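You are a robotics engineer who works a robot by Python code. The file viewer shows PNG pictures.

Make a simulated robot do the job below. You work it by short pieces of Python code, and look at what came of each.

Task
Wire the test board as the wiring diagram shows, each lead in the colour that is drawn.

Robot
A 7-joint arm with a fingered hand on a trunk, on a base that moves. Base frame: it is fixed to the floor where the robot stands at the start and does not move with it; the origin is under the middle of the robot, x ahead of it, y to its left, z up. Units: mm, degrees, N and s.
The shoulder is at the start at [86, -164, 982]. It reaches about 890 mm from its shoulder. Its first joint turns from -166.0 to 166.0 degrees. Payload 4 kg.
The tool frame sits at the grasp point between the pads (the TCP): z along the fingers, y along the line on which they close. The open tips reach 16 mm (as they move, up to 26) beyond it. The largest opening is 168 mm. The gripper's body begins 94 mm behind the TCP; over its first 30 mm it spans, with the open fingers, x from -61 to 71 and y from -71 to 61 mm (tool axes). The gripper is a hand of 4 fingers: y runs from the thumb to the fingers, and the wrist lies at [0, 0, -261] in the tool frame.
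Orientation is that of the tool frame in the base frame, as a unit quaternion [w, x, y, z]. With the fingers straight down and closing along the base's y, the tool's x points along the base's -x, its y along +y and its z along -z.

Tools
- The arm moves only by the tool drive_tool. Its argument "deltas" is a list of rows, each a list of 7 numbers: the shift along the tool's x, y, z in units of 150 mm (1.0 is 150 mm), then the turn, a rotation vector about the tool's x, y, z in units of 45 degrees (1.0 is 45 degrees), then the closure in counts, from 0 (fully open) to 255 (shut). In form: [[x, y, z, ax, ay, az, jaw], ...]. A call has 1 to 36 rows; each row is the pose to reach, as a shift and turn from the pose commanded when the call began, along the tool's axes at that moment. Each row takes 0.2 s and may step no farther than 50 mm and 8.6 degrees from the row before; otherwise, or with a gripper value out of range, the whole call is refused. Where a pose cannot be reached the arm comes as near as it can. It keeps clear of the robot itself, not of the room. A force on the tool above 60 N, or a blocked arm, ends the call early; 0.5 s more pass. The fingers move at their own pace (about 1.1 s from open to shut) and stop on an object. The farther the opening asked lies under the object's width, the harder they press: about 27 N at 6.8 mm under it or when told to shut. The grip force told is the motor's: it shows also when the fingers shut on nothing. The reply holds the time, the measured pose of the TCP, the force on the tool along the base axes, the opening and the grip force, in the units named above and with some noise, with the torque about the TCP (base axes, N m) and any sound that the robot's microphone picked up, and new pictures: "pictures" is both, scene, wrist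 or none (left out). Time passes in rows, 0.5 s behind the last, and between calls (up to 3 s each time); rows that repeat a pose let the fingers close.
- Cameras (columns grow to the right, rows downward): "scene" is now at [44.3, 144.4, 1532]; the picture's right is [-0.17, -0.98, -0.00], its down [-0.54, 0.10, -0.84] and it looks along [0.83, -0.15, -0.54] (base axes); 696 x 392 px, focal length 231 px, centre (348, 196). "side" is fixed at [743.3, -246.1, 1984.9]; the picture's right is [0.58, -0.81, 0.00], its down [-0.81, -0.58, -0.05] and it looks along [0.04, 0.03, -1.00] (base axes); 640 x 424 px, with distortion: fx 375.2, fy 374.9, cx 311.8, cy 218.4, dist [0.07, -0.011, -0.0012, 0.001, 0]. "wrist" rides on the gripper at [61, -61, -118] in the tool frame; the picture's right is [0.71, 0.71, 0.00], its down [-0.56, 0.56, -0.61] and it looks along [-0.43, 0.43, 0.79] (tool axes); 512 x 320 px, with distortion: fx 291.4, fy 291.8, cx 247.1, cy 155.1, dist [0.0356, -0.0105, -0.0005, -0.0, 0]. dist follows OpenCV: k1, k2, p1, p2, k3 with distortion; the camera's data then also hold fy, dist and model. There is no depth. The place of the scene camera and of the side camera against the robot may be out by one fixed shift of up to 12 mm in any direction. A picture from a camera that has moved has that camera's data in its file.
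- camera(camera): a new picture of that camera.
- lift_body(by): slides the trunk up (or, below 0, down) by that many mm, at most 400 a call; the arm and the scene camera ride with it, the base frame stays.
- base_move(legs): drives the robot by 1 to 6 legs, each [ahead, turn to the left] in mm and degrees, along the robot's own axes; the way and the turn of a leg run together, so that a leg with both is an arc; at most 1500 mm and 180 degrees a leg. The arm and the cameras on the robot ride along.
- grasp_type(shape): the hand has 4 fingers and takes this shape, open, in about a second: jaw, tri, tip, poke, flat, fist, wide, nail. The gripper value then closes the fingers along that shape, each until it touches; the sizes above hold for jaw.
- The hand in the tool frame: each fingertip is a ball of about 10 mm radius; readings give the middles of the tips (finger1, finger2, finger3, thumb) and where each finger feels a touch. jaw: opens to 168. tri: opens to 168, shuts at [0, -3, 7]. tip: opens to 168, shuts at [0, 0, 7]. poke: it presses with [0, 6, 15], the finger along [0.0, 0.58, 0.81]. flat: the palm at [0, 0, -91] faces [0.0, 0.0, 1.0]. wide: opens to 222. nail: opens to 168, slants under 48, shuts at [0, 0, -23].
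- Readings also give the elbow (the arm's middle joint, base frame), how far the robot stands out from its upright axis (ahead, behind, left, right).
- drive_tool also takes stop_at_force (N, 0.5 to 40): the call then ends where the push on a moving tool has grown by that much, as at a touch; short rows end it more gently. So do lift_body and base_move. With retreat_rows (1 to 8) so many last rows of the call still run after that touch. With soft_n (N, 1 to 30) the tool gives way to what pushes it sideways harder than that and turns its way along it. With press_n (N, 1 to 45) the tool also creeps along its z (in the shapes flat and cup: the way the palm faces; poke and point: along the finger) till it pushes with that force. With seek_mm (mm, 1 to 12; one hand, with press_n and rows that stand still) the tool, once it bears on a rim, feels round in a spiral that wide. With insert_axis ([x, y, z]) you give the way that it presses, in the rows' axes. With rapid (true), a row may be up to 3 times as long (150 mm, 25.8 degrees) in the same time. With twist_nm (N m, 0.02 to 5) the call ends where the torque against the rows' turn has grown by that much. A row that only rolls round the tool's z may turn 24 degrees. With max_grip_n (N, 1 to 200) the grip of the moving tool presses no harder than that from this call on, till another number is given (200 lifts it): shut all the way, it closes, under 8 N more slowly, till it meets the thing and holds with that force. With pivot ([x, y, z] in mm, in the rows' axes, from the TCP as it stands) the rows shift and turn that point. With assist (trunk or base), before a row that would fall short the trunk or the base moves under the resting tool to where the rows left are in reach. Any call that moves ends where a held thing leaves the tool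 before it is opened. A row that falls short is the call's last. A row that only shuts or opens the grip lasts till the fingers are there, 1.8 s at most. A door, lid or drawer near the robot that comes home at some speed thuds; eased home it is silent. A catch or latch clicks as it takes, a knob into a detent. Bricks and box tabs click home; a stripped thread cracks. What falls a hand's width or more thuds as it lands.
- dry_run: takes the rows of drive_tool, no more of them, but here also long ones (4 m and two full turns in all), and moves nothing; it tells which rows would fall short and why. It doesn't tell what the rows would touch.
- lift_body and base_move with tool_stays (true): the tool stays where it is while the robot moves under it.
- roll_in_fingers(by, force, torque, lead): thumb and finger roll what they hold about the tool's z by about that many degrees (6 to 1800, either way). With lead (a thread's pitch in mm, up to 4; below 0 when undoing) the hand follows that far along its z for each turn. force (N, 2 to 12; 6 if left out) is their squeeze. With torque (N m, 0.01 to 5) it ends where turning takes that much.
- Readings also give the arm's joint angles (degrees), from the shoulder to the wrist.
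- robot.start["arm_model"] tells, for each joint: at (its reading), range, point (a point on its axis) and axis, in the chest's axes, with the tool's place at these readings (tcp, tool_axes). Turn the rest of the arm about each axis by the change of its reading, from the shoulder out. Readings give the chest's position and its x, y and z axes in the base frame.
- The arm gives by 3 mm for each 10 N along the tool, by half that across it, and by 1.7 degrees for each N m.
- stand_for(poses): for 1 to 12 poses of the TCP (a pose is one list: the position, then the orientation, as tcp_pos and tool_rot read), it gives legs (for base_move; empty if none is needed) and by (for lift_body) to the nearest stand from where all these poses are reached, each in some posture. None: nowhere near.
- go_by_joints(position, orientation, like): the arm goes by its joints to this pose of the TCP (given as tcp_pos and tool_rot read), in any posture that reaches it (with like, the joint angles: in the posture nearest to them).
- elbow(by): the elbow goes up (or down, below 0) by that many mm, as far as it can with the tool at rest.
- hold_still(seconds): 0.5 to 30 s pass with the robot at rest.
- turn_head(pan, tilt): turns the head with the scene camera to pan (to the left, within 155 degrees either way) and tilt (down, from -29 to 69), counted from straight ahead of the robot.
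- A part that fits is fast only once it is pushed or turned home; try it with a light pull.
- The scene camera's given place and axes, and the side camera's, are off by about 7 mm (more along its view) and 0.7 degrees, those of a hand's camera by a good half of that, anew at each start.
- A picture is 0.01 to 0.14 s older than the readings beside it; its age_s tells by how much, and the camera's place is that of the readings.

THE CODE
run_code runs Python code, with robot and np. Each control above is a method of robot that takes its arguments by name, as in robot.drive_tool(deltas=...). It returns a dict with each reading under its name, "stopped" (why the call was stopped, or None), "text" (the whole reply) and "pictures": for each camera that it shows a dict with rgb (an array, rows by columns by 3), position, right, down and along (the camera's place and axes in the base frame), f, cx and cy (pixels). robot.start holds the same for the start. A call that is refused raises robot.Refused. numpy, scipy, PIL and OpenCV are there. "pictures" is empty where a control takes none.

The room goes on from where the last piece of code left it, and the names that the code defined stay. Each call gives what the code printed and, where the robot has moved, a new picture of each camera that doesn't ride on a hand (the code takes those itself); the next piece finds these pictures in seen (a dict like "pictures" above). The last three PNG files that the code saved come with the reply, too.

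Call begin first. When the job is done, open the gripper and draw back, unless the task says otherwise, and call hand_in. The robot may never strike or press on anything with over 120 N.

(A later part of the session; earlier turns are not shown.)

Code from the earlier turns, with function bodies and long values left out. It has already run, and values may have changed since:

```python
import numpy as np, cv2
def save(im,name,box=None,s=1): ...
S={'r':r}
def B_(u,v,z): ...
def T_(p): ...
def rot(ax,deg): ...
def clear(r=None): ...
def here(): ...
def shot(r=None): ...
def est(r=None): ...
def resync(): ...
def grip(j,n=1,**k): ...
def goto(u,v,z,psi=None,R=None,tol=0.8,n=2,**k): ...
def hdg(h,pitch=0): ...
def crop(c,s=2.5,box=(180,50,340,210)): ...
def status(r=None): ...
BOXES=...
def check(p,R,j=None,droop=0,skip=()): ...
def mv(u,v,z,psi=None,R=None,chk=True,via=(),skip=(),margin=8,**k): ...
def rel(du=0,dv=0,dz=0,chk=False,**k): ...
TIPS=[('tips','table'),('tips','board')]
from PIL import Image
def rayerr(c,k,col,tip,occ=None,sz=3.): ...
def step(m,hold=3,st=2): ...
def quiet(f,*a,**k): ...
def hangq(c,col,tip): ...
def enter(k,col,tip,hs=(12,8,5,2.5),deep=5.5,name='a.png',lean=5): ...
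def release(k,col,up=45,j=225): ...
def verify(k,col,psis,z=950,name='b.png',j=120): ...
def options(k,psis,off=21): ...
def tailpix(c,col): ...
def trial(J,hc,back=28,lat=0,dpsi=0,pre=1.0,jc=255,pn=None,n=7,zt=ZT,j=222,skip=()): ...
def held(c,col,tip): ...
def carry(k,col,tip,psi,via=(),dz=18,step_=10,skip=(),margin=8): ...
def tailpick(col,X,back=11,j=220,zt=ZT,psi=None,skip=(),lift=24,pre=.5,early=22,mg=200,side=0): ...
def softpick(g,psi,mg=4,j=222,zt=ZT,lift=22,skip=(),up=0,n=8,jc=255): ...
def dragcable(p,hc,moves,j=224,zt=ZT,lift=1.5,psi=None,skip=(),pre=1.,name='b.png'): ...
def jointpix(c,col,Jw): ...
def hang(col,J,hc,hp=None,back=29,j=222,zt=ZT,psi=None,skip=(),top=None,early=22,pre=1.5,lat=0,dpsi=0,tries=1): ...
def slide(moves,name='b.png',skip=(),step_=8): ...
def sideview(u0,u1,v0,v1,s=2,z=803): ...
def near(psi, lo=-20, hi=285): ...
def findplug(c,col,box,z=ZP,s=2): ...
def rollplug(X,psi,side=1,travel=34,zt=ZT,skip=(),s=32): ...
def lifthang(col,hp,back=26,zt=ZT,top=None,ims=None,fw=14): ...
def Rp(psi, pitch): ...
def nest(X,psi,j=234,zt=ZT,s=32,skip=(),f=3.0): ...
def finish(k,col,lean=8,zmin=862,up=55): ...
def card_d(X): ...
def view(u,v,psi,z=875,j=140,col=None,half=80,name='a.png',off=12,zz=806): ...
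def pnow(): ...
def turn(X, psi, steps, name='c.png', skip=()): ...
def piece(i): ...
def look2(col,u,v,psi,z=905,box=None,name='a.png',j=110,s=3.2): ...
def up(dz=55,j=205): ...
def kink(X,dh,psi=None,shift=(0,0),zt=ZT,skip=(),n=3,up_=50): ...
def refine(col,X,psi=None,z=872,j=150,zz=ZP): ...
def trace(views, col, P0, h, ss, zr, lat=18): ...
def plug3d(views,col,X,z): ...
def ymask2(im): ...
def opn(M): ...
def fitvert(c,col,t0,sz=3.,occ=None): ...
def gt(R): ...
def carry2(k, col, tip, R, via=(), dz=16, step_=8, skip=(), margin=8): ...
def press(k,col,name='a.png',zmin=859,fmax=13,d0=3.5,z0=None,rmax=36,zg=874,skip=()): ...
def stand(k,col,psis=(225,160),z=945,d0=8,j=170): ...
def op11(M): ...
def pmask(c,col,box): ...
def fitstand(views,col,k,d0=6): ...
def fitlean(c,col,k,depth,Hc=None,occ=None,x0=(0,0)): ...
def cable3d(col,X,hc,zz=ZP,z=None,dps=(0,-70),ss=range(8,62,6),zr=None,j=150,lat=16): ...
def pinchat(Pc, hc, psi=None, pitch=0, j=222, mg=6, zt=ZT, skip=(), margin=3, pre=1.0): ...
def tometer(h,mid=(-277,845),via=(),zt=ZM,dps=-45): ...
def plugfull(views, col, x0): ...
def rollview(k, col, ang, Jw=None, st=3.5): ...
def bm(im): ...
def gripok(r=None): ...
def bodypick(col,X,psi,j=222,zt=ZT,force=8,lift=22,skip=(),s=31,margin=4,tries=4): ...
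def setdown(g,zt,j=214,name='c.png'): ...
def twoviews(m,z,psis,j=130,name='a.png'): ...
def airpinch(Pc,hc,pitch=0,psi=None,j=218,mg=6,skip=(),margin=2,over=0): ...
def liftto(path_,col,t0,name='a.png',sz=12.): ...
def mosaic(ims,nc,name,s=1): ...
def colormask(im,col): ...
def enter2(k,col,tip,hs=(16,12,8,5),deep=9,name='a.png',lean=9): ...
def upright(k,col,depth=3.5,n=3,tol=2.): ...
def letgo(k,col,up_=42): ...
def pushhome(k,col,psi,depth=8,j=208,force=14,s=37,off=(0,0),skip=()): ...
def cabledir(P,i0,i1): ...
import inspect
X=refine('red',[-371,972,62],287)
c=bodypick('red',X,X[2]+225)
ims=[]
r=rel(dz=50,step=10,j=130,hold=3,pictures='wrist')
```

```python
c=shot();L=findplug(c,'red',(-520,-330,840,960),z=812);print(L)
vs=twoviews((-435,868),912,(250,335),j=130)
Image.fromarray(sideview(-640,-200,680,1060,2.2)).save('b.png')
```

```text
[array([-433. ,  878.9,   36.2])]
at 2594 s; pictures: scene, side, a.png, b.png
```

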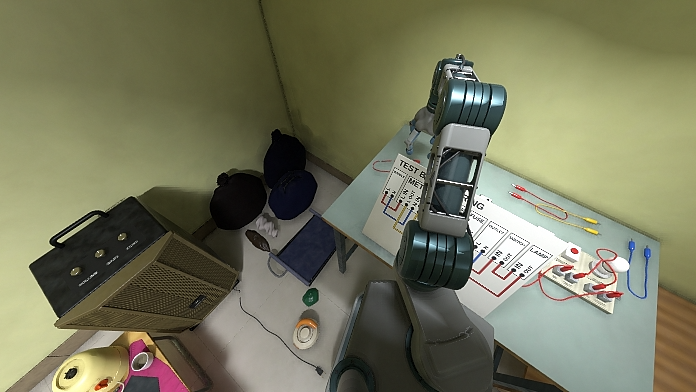

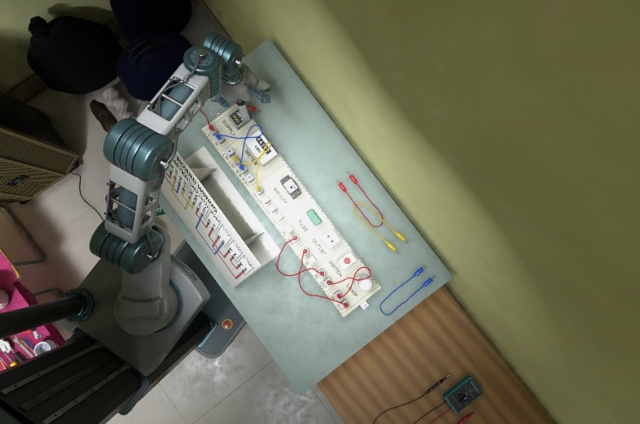

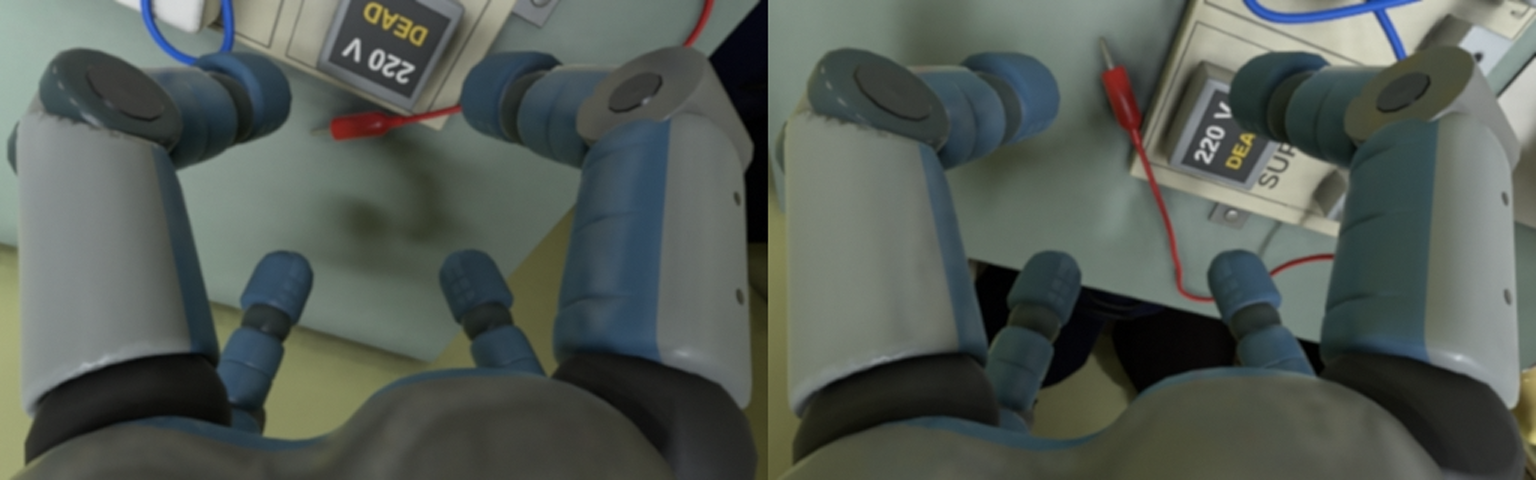

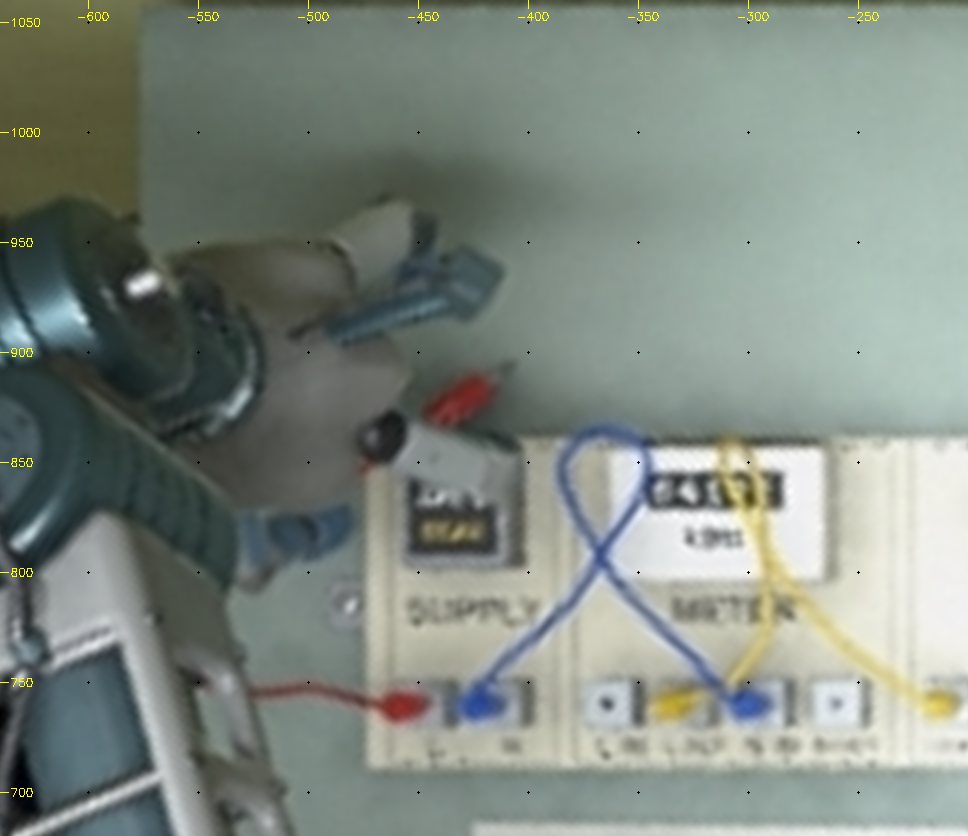

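```python
x,J=plugfull(vs,'red',[-431,881,810,36,10])
vs2=[vs[1]]
p=np.array([-470,850])+6*T_(hdg(225+45))[:2];r=mv(p[0],p[1],912,215,j=130,hold=2,step=22,pictures='wrist');vs2.append(shot(r))
save(vs2[1]['rgb'],'a.png',s=2)
P=trace(vs2,'red',J,36,range(6,90,7),(800,860),14);print(np.round(P,1))
```

```text
plug [-431.3  880.7  810.4   37.7    8.4] joint [-452.5  864.4  814.4] tip [-407.8  898.8  806.1] 9.8
[[-456.3  859.5  820.7    0.9]
 [-461.8  855.1  819.1    0.9]
 [-467.2  850.6  819.8    0.9]
 [-473.1  846.9  816.1    0.9]
 [-478.4  842.2  817.2    1. ]
 [-484.   838.   816.4    0.9]
 [-489.5  833.6  816.     0.9]
 [-495.   829.3  815.8    0.9]
 [-500.7  825.3  814.1    0.9]
 [-506.5  821.4  813.1    0.9]
 [-512.5  817.7  813.3    0.9]
 [-518.5  814.   814.1    0.9]]
at 2598 s; pictures: scene, side, a.png
```

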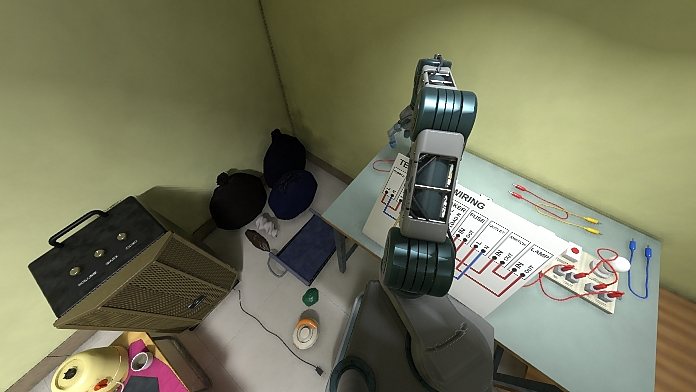

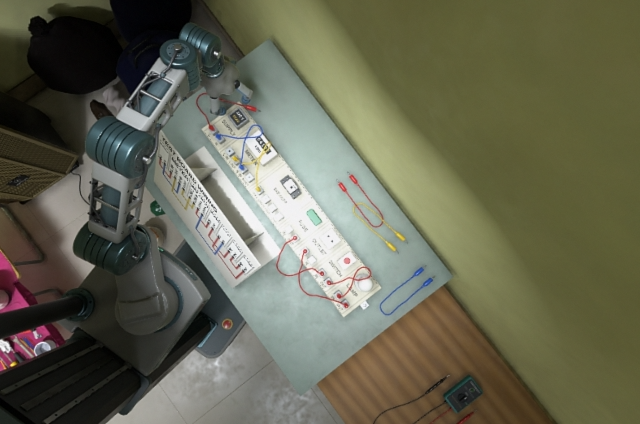

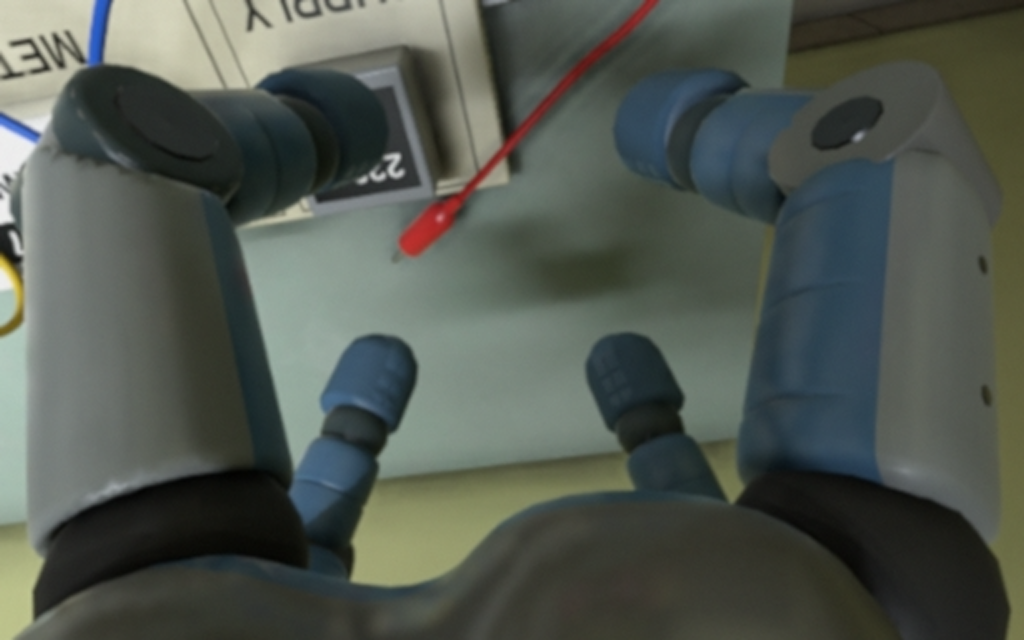

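```python
print(BOXES)
P2=trace([vs[0],vs[1],vs2[1]],'red',J,36,range(41,80,7),(800,860),14);print(np.round(P2,1))
for i in (6,7,8):
  for j in (218,226):
    for pitch in (-4,-10):
        Pc=P[i,:3];R=Rp(352,pitch);t=Pc-9*T_(R[:,2]);print(i,j,pitch,check(B_(*t),R,j,0,[('tips','table')])[:3])
print(cabledir(P,5,10))
```

```text
{'board': ((-468, 716.3, 790), (267, 863, 816)), 'outlet': ((24, 806, 810), (72.5, 856, 840.5)), 'switch': ((114, 806, 810), (153, 857, 846)), 'fuse': ((-64, 812, 810), (-3, 848, 840)), 'breaker': ((-192, 808, 810), (-112, 850, 870)), 'meter': ((-356, 797, 810), (-252, 855, 855)), 'supply': ((-448, 803, 810), (-396, 852, 846)), 'wall': ((-900, 1066, 0), (900, 1200, 2500))}
[[  -0.     0.     0.     0. ]
 [   0.     0.     0.     0. ]
 [   0.     0.     0.     0. ]
 [   0.     0.     0.     0. ]
 [  -0.     0.     0.     0. ]
 [-505.8  808.4  859.5    0. ]]
6 218 -4 [(-6.9, 'f1tip', 'board'), (-4.0, 'f1', 'supply'), (15.3, 'f2', 'table')]
6 218 -10 [(-5.3, 'f1tip', 'board'), (-0.4, 'f1', 'supply'), (13.2, 'f2', 'table')]
6 226 -4 [(-5.8, 'f1tip', 'board'), (-3.7, 'f1', 'supply'), (15.5, 'f2', 'table')]
6 226 -10 [(-4.6, 'f1tip', 'board'), (0.2, 'f1', 'supply'), (13.5, 'f2', 'table')]
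7 218 -4 [(-3.5, 'f1tip', 'board'), (-1.2, 'f1', 'supply'), (15.1, 'f2', 'table')]
7 218 -10 [(-2.4, 'f1tip', 'board'), (3.0, 'f1', 'supply'), (12.9, 'f2', 'table')]
7 226 -4 [(-1.2, 'f1tip', 'board'), (-0.0, 'f1', 'supply'), (15.2, 'f2', 'table')]
7 226 -10 [(-0.3, 'f1tip', 'board'), (4.0, 'f1', 'supply'), (13.3, 'f2', 'table')]
8 218 -4 [(1.5, 'f1tip', 'board'), (3.0, 'f1', 'supply'), (13.4, 'f2', 'table')]
8 218 -10 [(2.2, 'f1tip', 'board'), (7.0, 'f1', 'supply'), (11.3, 'f2', 'table')]
8 226 -4 [(3.2, 'f1', 'board'), (4.1, 'f1', 'supply'), (13.6, 'f2', 'table')]
8 226 -10 [(4.6, 'f1tip', 'board'), (8.3, 'f1', 'supply'), (11.6, 'f2', 'table')]
(np.float64(35.44641960093515), np.float64(-5.0762820908284665))
at 2598 s; pictures: none, as the robot has not moved
```

```python
Pc=np.array([-497.6,827.5,815.2])
r=mv(-492,832,912,300,j=170,step=22);r=mv(-492,832,880,351,j=200,step=22,hold=2,pictures='wrist');c=shot(r);print(clear(),r['joint angles'])
P3=trace([c,vs2[1]],'red',J,36,range(41,80,7),(800,860),14);print(np.round(P3,1))
save(c['rgb'],'a.png',s=2)
```

```text
{'j2': 78, 'up': 114, 'fore': 97, 'hand': 133} [-38.1, 23.1, 46.1, 74.4, -0.1, 59.5, -139.0]
[[-484.4  838.5  814.2    1. ]
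 [-489.9  834.2  813.8    0.9]
 [-495.3  829.8  814.1    0.9]
 [-500.9  825.5  813.3    1. ]
 [-506.7  821.6  812.4    1. ]
 [-512.8  818.1  811.4    1. ]]
at 2603 s; pictures: scene, side, a.png
```

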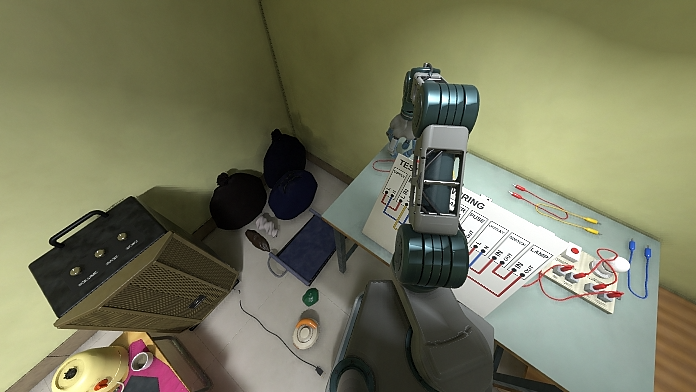

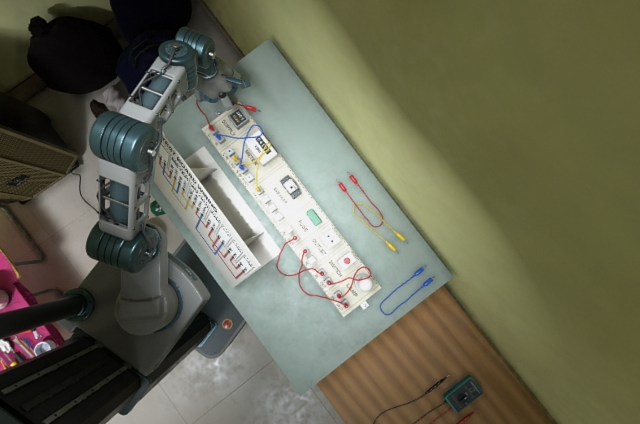

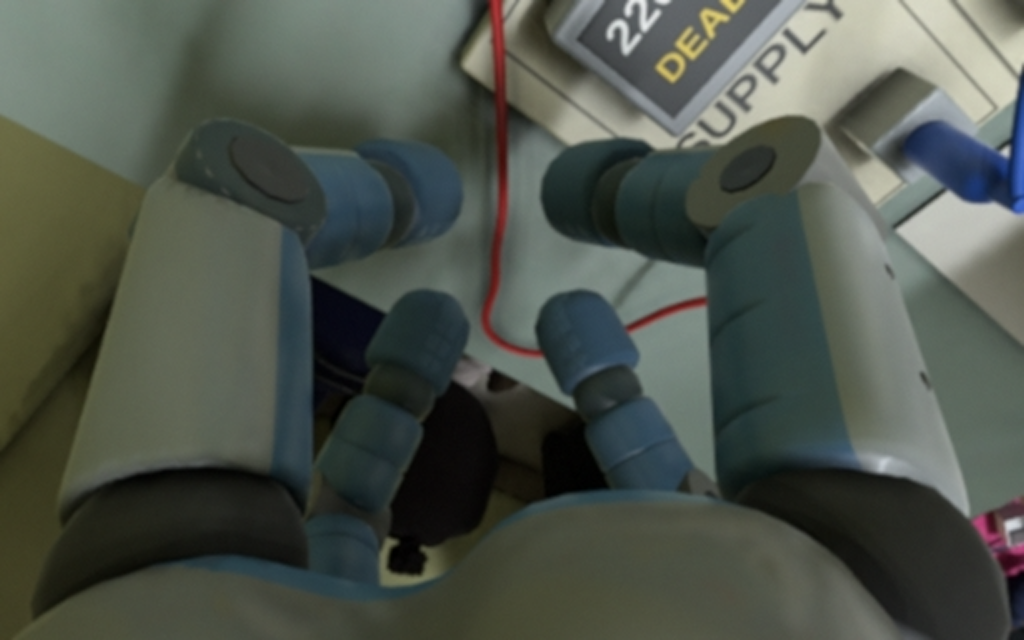

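```python
Pc=np.array([-497.7,827.9,814.0])
ps=airpinch(Pc,36.5,-6,psi=351.5,j=225);status()
tip=liftto([(-494,831,850,351.5,-6),(-480,842,890,351.5,-8),(-474,846,925,345,-12)],'red',[32,-32,70])
print(tip)
```

```text
[-498.5  827.3  823. ] [(1.9, 'f1', 'board'), (2.8, 'f1', 'supply')]
down at [-499.7  825.7  825.8] True [[25.1, -5.5, 12.3], None, None, None]
at [-499.3  825.8  825.4] gap 0.0 grip 5.6 F [-0.2 -0.   0.2] tips [[13, 0, 8], [-1, 11, 10], [-12, 0, 8], [0, -10, 8]] touch None 
tip [ 29.5 -33.7  59.8] world [-427.   877.6  875.5]
q [0.8 0.3] at [-474.   847.2  924.8]
[ 29.5 -33.7  59.8]
at 2618 s; pictures: scene, side, a.png
```

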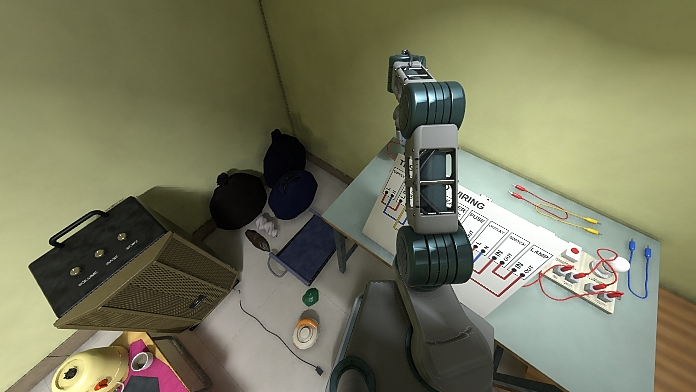

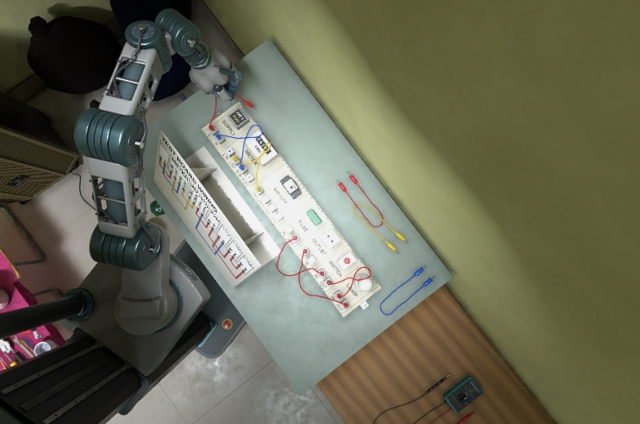

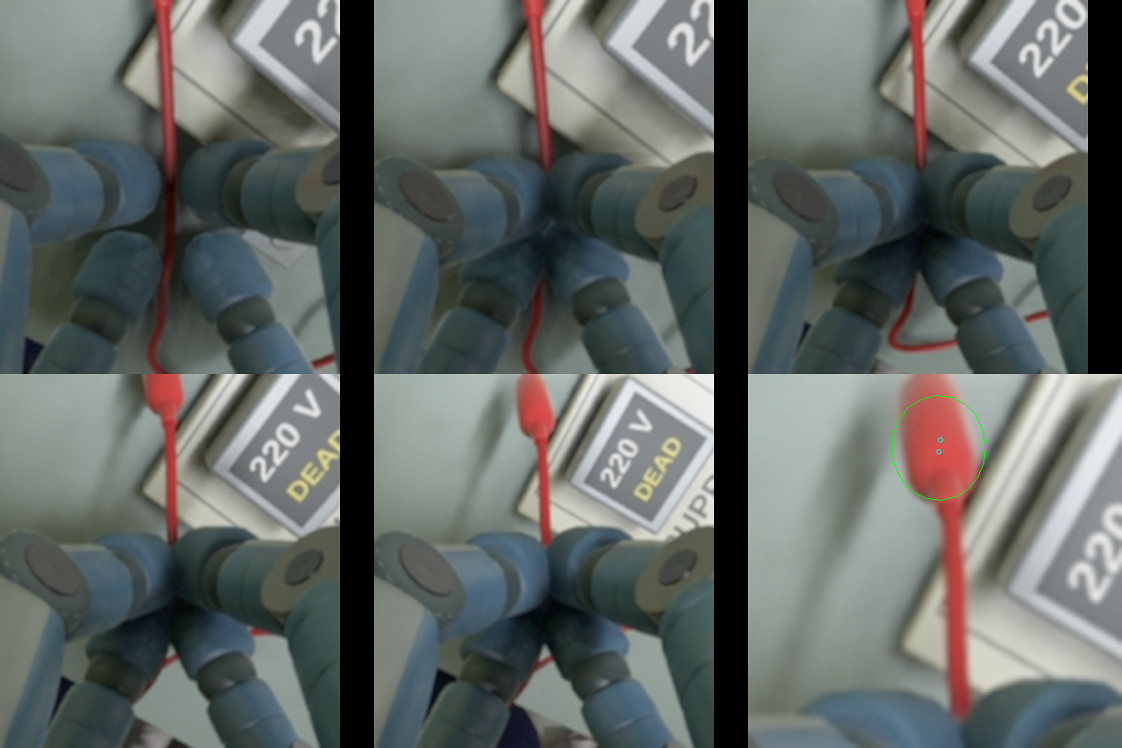

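```python
r=rel(dz=12,step=6,hold=10,pictures='wrist');c=shot(r);save(c['rgb'],'a.png',s=2)
Image.fromarray(sideview(-640,-300,680,1000,3)).save('b.png')
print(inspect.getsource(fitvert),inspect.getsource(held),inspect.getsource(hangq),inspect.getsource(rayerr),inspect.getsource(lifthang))
```

```text
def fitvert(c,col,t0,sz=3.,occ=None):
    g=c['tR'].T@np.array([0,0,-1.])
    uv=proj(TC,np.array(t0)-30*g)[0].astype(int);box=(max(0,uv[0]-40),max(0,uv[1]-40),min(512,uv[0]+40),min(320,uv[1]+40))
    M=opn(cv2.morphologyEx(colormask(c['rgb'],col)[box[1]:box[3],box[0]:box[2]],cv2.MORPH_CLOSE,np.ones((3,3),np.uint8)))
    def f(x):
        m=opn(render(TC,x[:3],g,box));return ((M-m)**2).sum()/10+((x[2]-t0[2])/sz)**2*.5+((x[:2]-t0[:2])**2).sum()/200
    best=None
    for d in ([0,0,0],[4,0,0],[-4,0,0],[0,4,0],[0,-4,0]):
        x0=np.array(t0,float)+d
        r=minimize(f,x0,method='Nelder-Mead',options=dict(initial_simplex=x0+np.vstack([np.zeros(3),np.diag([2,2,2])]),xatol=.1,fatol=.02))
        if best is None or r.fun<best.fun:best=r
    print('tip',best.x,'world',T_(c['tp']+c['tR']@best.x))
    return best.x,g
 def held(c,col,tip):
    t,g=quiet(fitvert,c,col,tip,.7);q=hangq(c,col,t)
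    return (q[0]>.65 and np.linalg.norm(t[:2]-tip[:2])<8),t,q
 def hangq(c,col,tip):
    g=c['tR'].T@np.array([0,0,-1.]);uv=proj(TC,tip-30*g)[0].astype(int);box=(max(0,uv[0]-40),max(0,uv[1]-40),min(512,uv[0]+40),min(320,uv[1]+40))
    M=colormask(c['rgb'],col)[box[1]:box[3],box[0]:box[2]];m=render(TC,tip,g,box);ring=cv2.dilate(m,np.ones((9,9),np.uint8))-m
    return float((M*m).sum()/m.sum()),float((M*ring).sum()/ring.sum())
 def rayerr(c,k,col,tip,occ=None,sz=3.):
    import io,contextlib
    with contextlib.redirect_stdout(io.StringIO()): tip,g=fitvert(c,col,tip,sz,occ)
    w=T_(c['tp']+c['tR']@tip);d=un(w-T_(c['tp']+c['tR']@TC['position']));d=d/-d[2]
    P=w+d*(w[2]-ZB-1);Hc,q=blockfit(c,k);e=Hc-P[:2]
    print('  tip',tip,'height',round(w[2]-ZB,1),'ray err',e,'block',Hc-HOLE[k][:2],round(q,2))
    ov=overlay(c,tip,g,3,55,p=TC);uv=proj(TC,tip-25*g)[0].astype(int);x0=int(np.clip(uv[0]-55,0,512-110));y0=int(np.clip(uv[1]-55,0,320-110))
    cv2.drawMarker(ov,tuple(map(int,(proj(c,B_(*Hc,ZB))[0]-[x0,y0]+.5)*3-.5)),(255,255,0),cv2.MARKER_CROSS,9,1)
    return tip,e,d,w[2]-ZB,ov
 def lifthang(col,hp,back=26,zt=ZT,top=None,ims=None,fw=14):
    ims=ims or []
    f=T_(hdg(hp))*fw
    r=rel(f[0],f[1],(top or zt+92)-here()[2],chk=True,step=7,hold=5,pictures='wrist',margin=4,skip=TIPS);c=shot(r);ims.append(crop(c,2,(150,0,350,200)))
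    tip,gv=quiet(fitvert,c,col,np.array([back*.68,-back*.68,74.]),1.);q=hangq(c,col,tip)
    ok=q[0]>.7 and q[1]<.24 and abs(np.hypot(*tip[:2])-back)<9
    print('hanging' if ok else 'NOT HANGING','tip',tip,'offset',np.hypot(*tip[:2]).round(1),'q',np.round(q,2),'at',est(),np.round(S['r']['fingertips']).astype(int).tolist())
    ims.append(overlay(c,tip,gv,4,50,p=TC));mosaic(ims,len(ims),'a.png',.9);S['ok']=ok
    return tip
at 2621 s; pictures: scene, side, a.png, b.png
```

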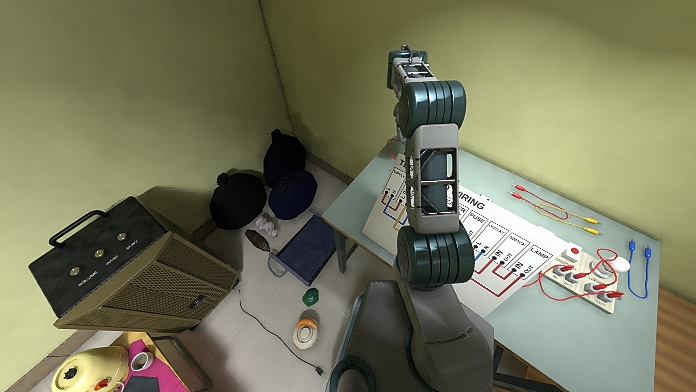

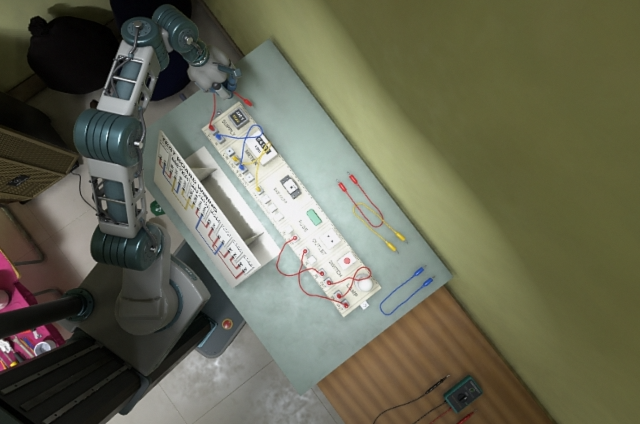

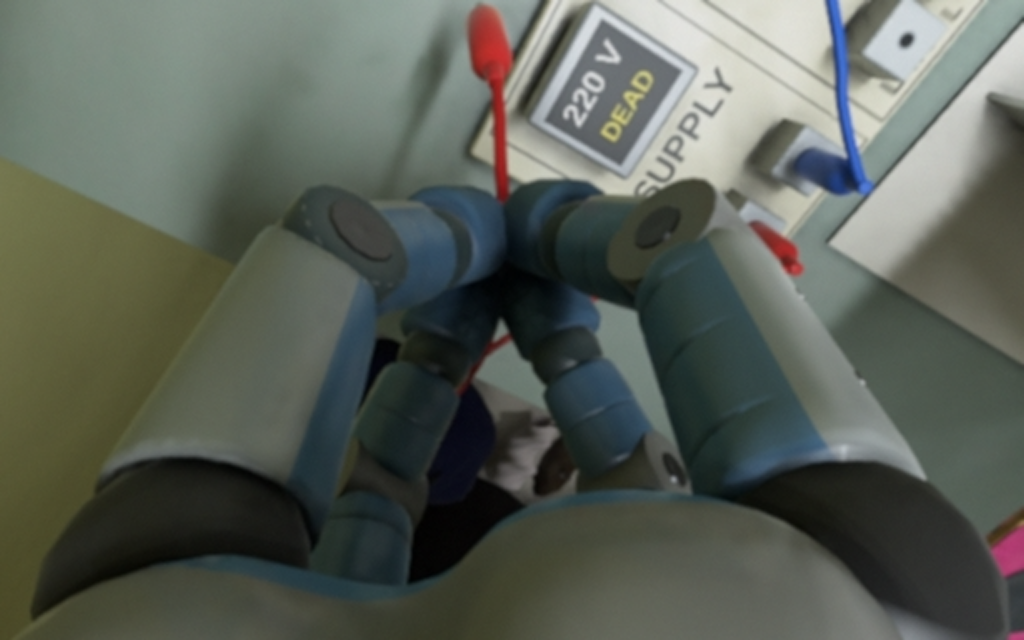

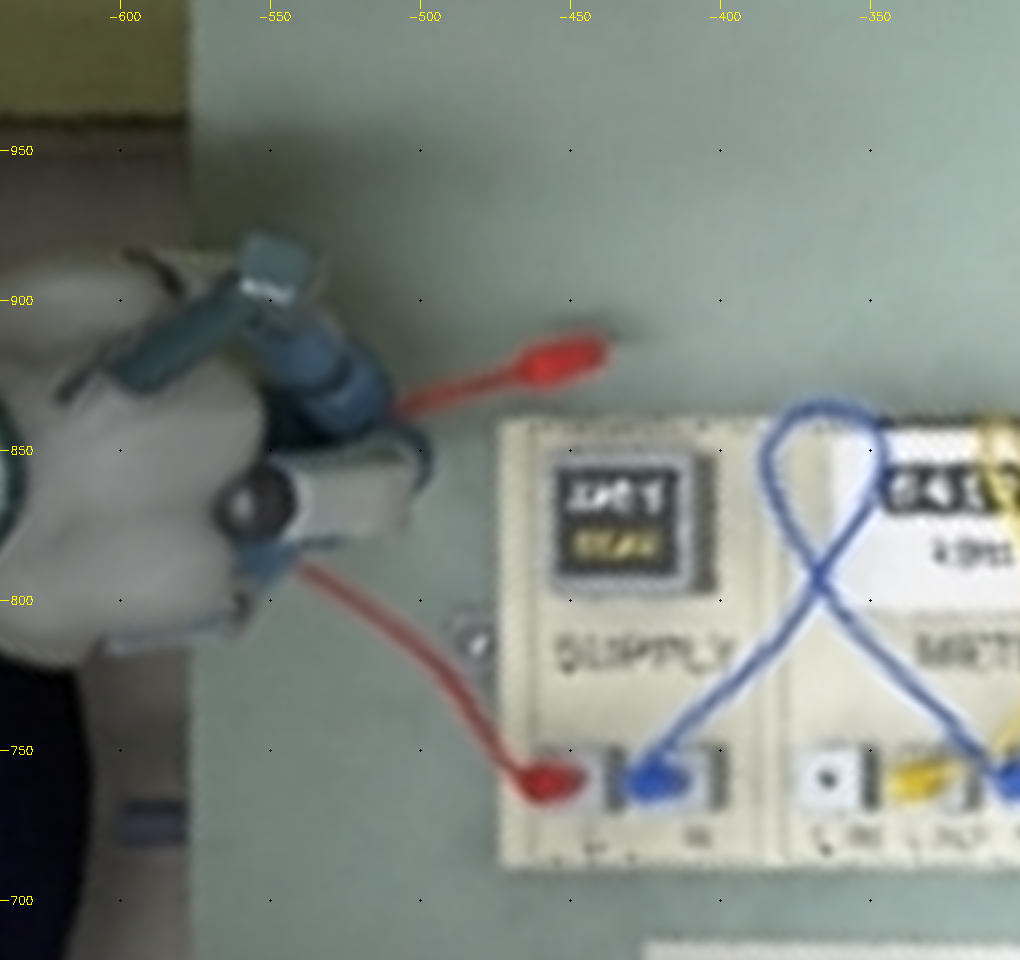

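```python
ims=[]
for w in [(-468,822,945,330,-10),(-465,818,925,330,-10),(-482,813,908,330,-8),(-498,809,885,330,-5),(-510,806,860,330,0)]:
    r=mv(*w[:3],R=Rp(*w[3:]),step=5,ang=3,hold=3,pictures='wrist',margin=2);ims.append(crop(shot(r),1.5,(110,0,390,220)))
mosaic(ims,3,'a.png',1);status();print(clear())
Image.fromarray(sideview(-640,-300,680,1000,3)).save('b.png')
```

```text
at [-508.  806.  861.] gap 0.0 grip 6.2 F [-0.1 -0.2 -0.2] tips [[13, 0, 8], [0, 11, 8], [-12, 0, 8], [0, -10, 8]] touch None 
{'j2': 90, 'up': 123, 'fore': 78, 'hand': 115}
at 2630 s; pictures: scene, side, a.png, b.png
```

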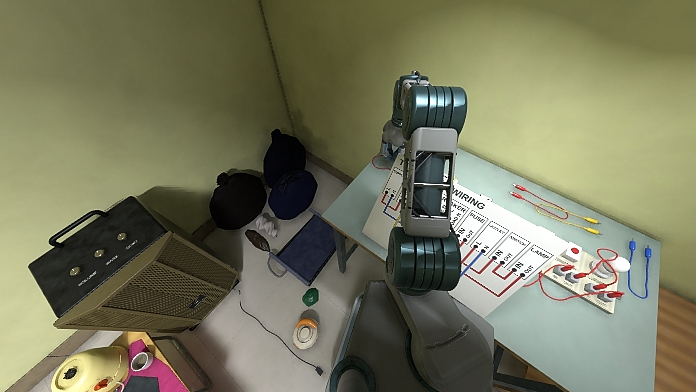

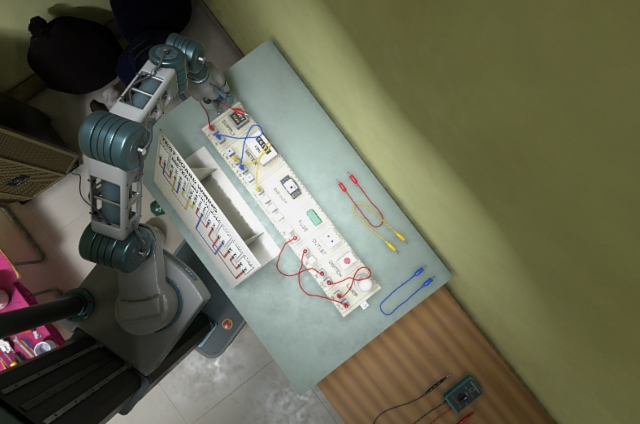

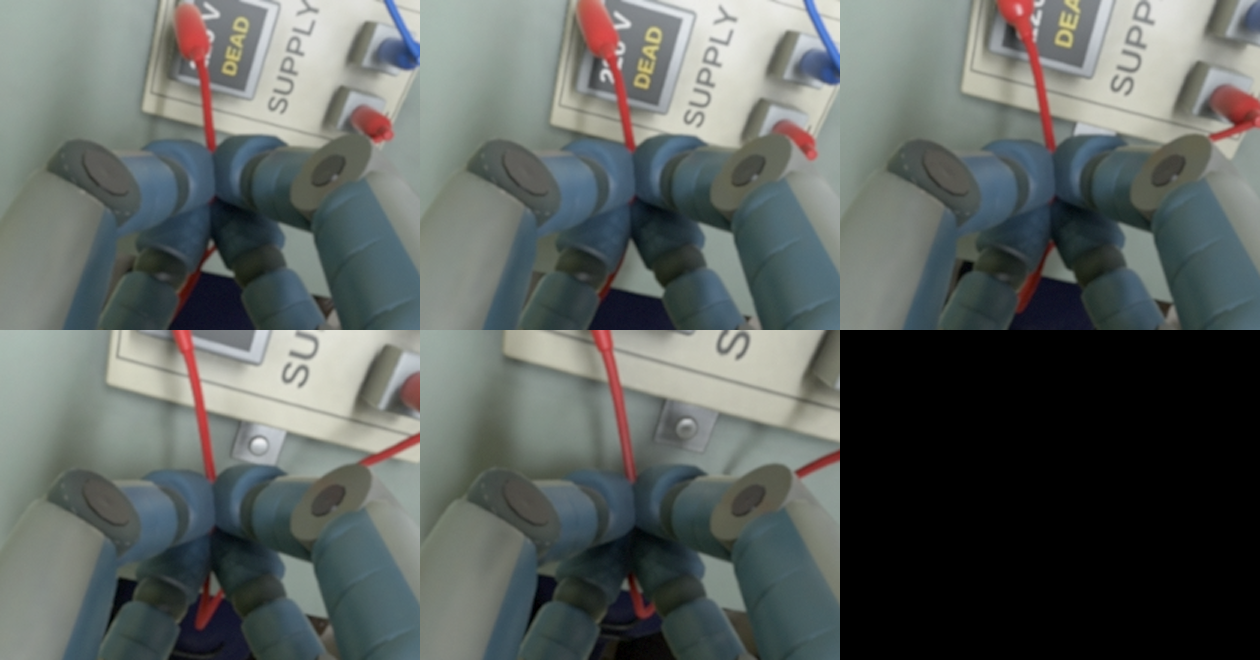

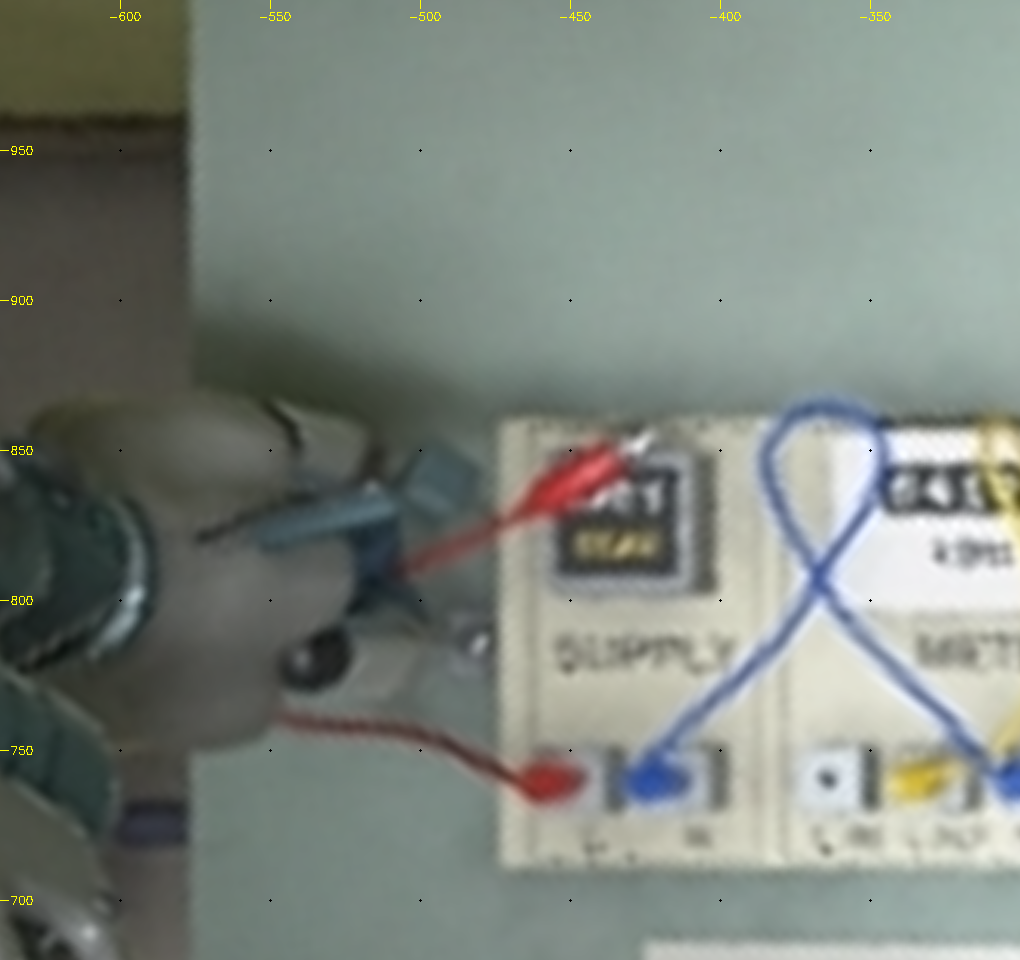

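```python
ims=[]
r=mv(-503,793,856,333,step=4,hold=3,pictures='wrist',margin=2);ims.append(crop(shot(r),1.5,(110,0,390,220)))
r=grip(232,4,max_grip_n=200,pictures='wrist');ims.append(crop(shot(r),1.5,(110,0,390,220)));status()
mosaic(ims,3,'a.png',1.3)
Image.fromarray(sideview(-640,-300,680,1000,3)).save('b.png')
```

```text
at [-502.3  792.5  856.5] gap 16.8 grip 0.0 F [ 0.  -0.2  0.1] tips [[18, 0, 6], [0, 17, 6], [-18, 0, 7], [0, -18, 6]] touch None
at 2633 s; pictures: scene, side, a.png, b.png
```

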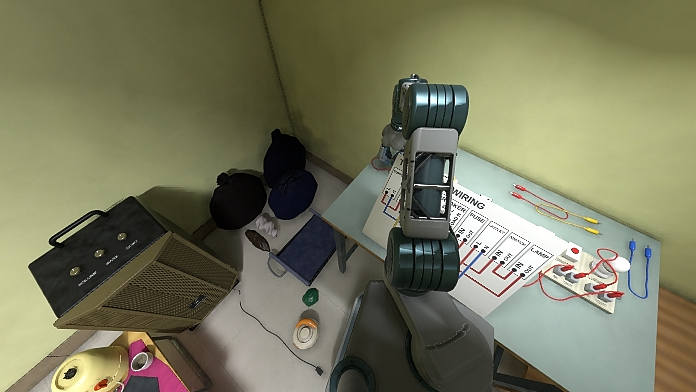

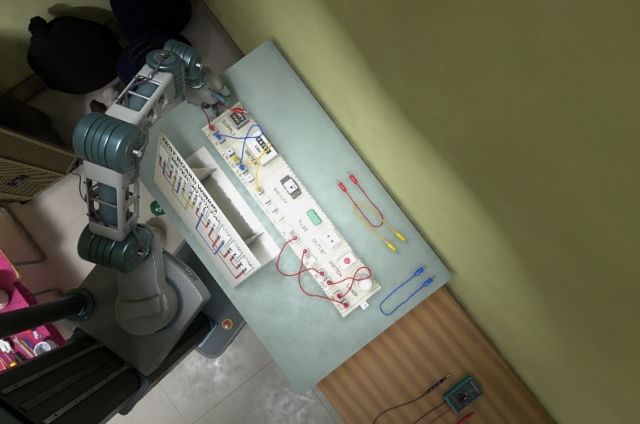

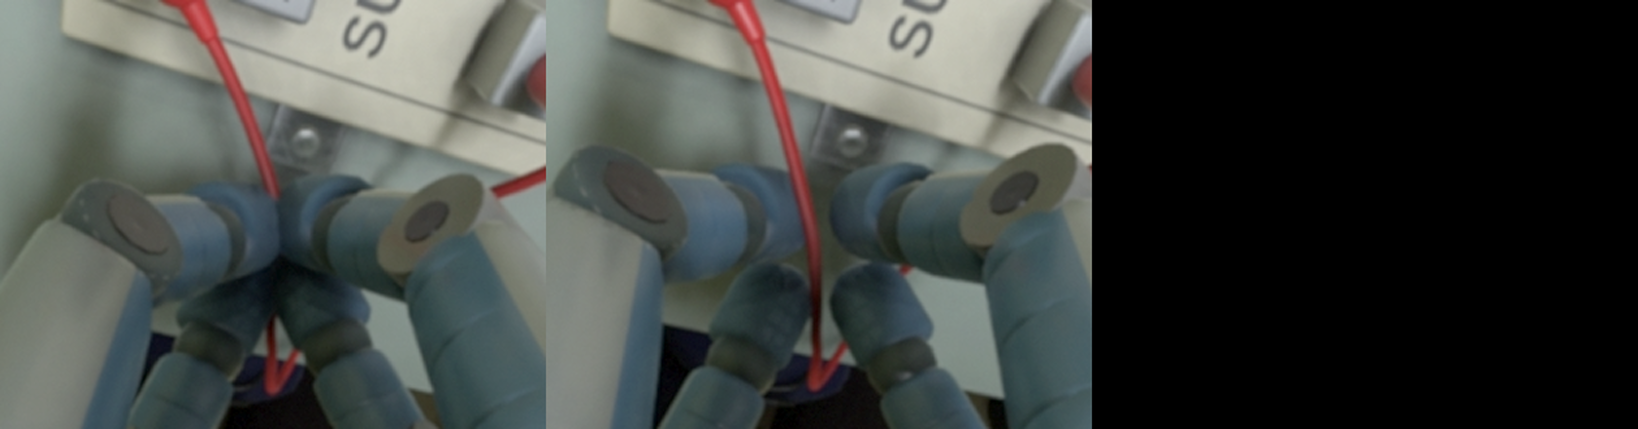

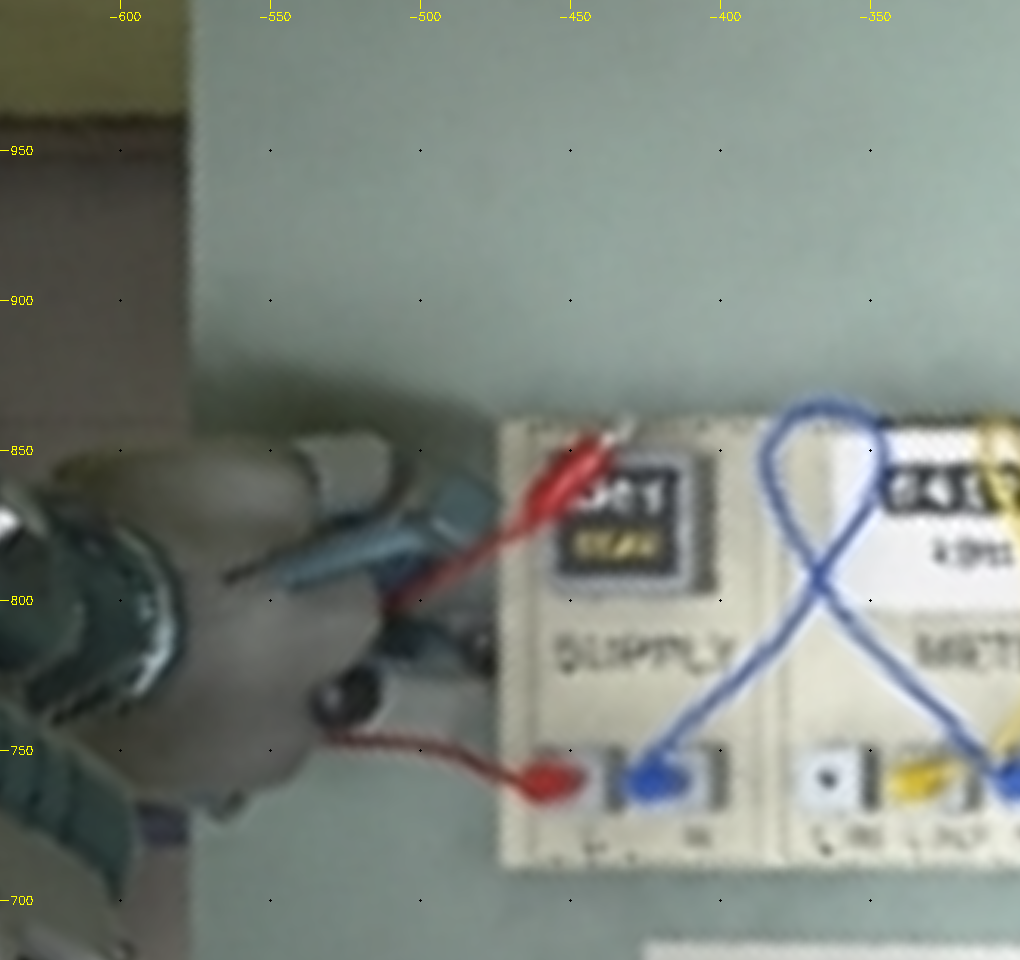

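```python
def rollviews(ang=11,j=None):
    p0=here().copy();R0=S['cR'].copy();ax=R0@np.array([1,-1,0])/2**.5;pv=B_(*p0)+R0[:,2]*7;vs=[]
    for a in (ang,-ang,0):
        Rr=rot(ax,a);t=T_(pv+Rr@(B_(*p0)-pv));r=mv(*t,R=Rr@R0,step=5,ang=4,hold=3,pictures='wrist',margin=0,skip=TIPS);vs.append(shot(r))
    mosaic([crop(c,1.6,(110,0,390,240)) for c in vs],3,'a.png');return vs
r=mv(-484,805,858,345,j=224,step=4,hold=2,pictures='wrist',margin=2);status()
for a in (11,-11):
    Rr=rot(S['cR']@np.array([1,-1,0])/2**.5,a);print(check(S['cp'],Rr@S['cR'])[:2])
vs=rollviews(10)
P=trace(vs[:2],'red',here()[:2]+30*T_(hdg(30))[:2],30,range(0,50,5),(835,870),12);print(np.round(P,1))
```

```text
at [-484.6  803.3  858. ] gap 21.0 grip 0.1 F [ 0.1  0.1 -0.1] tips [[19, 0, 6], [0, 19, 5], [-20, 0, 7], [0, -18, 6]] touch None 
[(5.9, 'f1', 'supply'), (22.5, 'f1tip', 'board')]
[(8.7, 'f1tip', 'supply'), (24.1, 'thumbtip', 'board')]
[[-456.2  816.8  851.2    1. ]
 [-460.6  814.5  850.2    1. ]
 [-465.2  812.4  850.6    1. ]
 [-469.8  810.4  851.     1. ]
 [-474.4  808.4  851.1    1. ]
 [-479.1  806.6  851.7    1. ]
 [-483.7  804.6  851.3    1. ]
 [-488.3  802.5  850.5    1. ]
 [-492.9  800.5  849.3    1. ]
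 [-497.7  798.8  848.7    0.9]]
at 2639 s; pictures: scene, side, a.png
```

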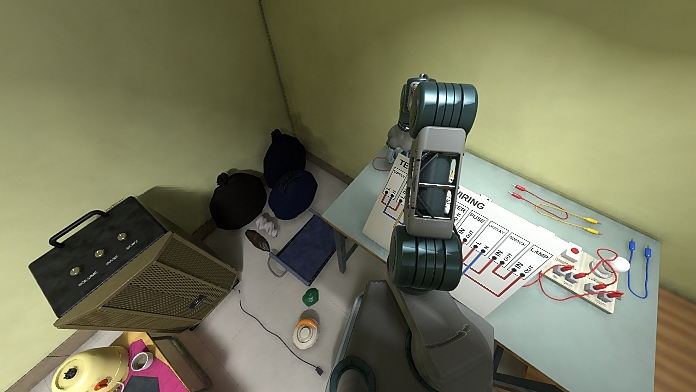

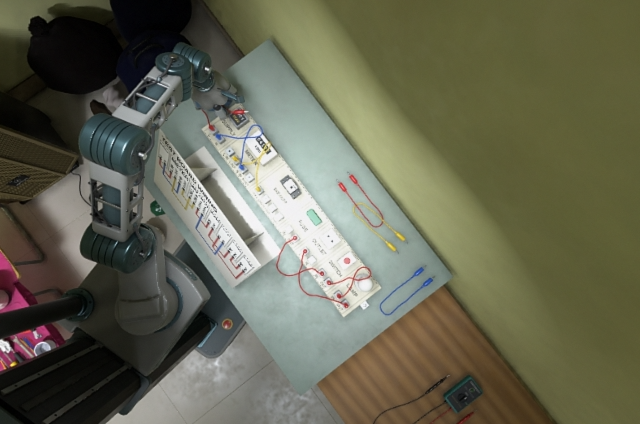

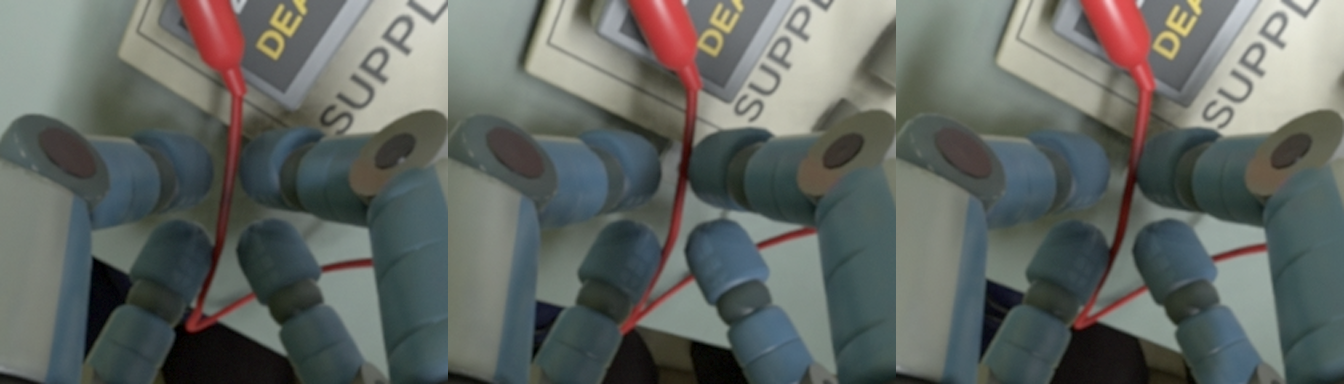

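```python
r=goto(-483.5,804.6,859.5,340,step=3,hold=1,margin=0,skip=TIPS,tol=.6,pictures='wrist');ims=[crop(shot(r),2,(150,0,350,220))]
r=grip(255,7,max_grip_n=6,pictures='wrist');ims.append(crop(shot(r),2,(150,0,350,220)));resync();S['ims']=ims;status()
tip=liftto([(-478,807,885,340,-3),(-462,812,915,335,-6),(-456,812,945,325,-8)],'red',[22,-22,66])
```

```text
at [-484.1  803.7  859. ] gap 0.1 grip 6.1 F [ 0.  -0.   0.2] tips [[11, -1, 8], [0, 12, 8], [-11, 0, 8], [0, -10, 8]] touch None 
tip [ 24.7 -27.6  64.3] world [-411.7  823.   886. ]
q [0.9 0.2] at [-456.2  813.3  944.5]
at 2651 s; pictures: scene, side, a.png
```

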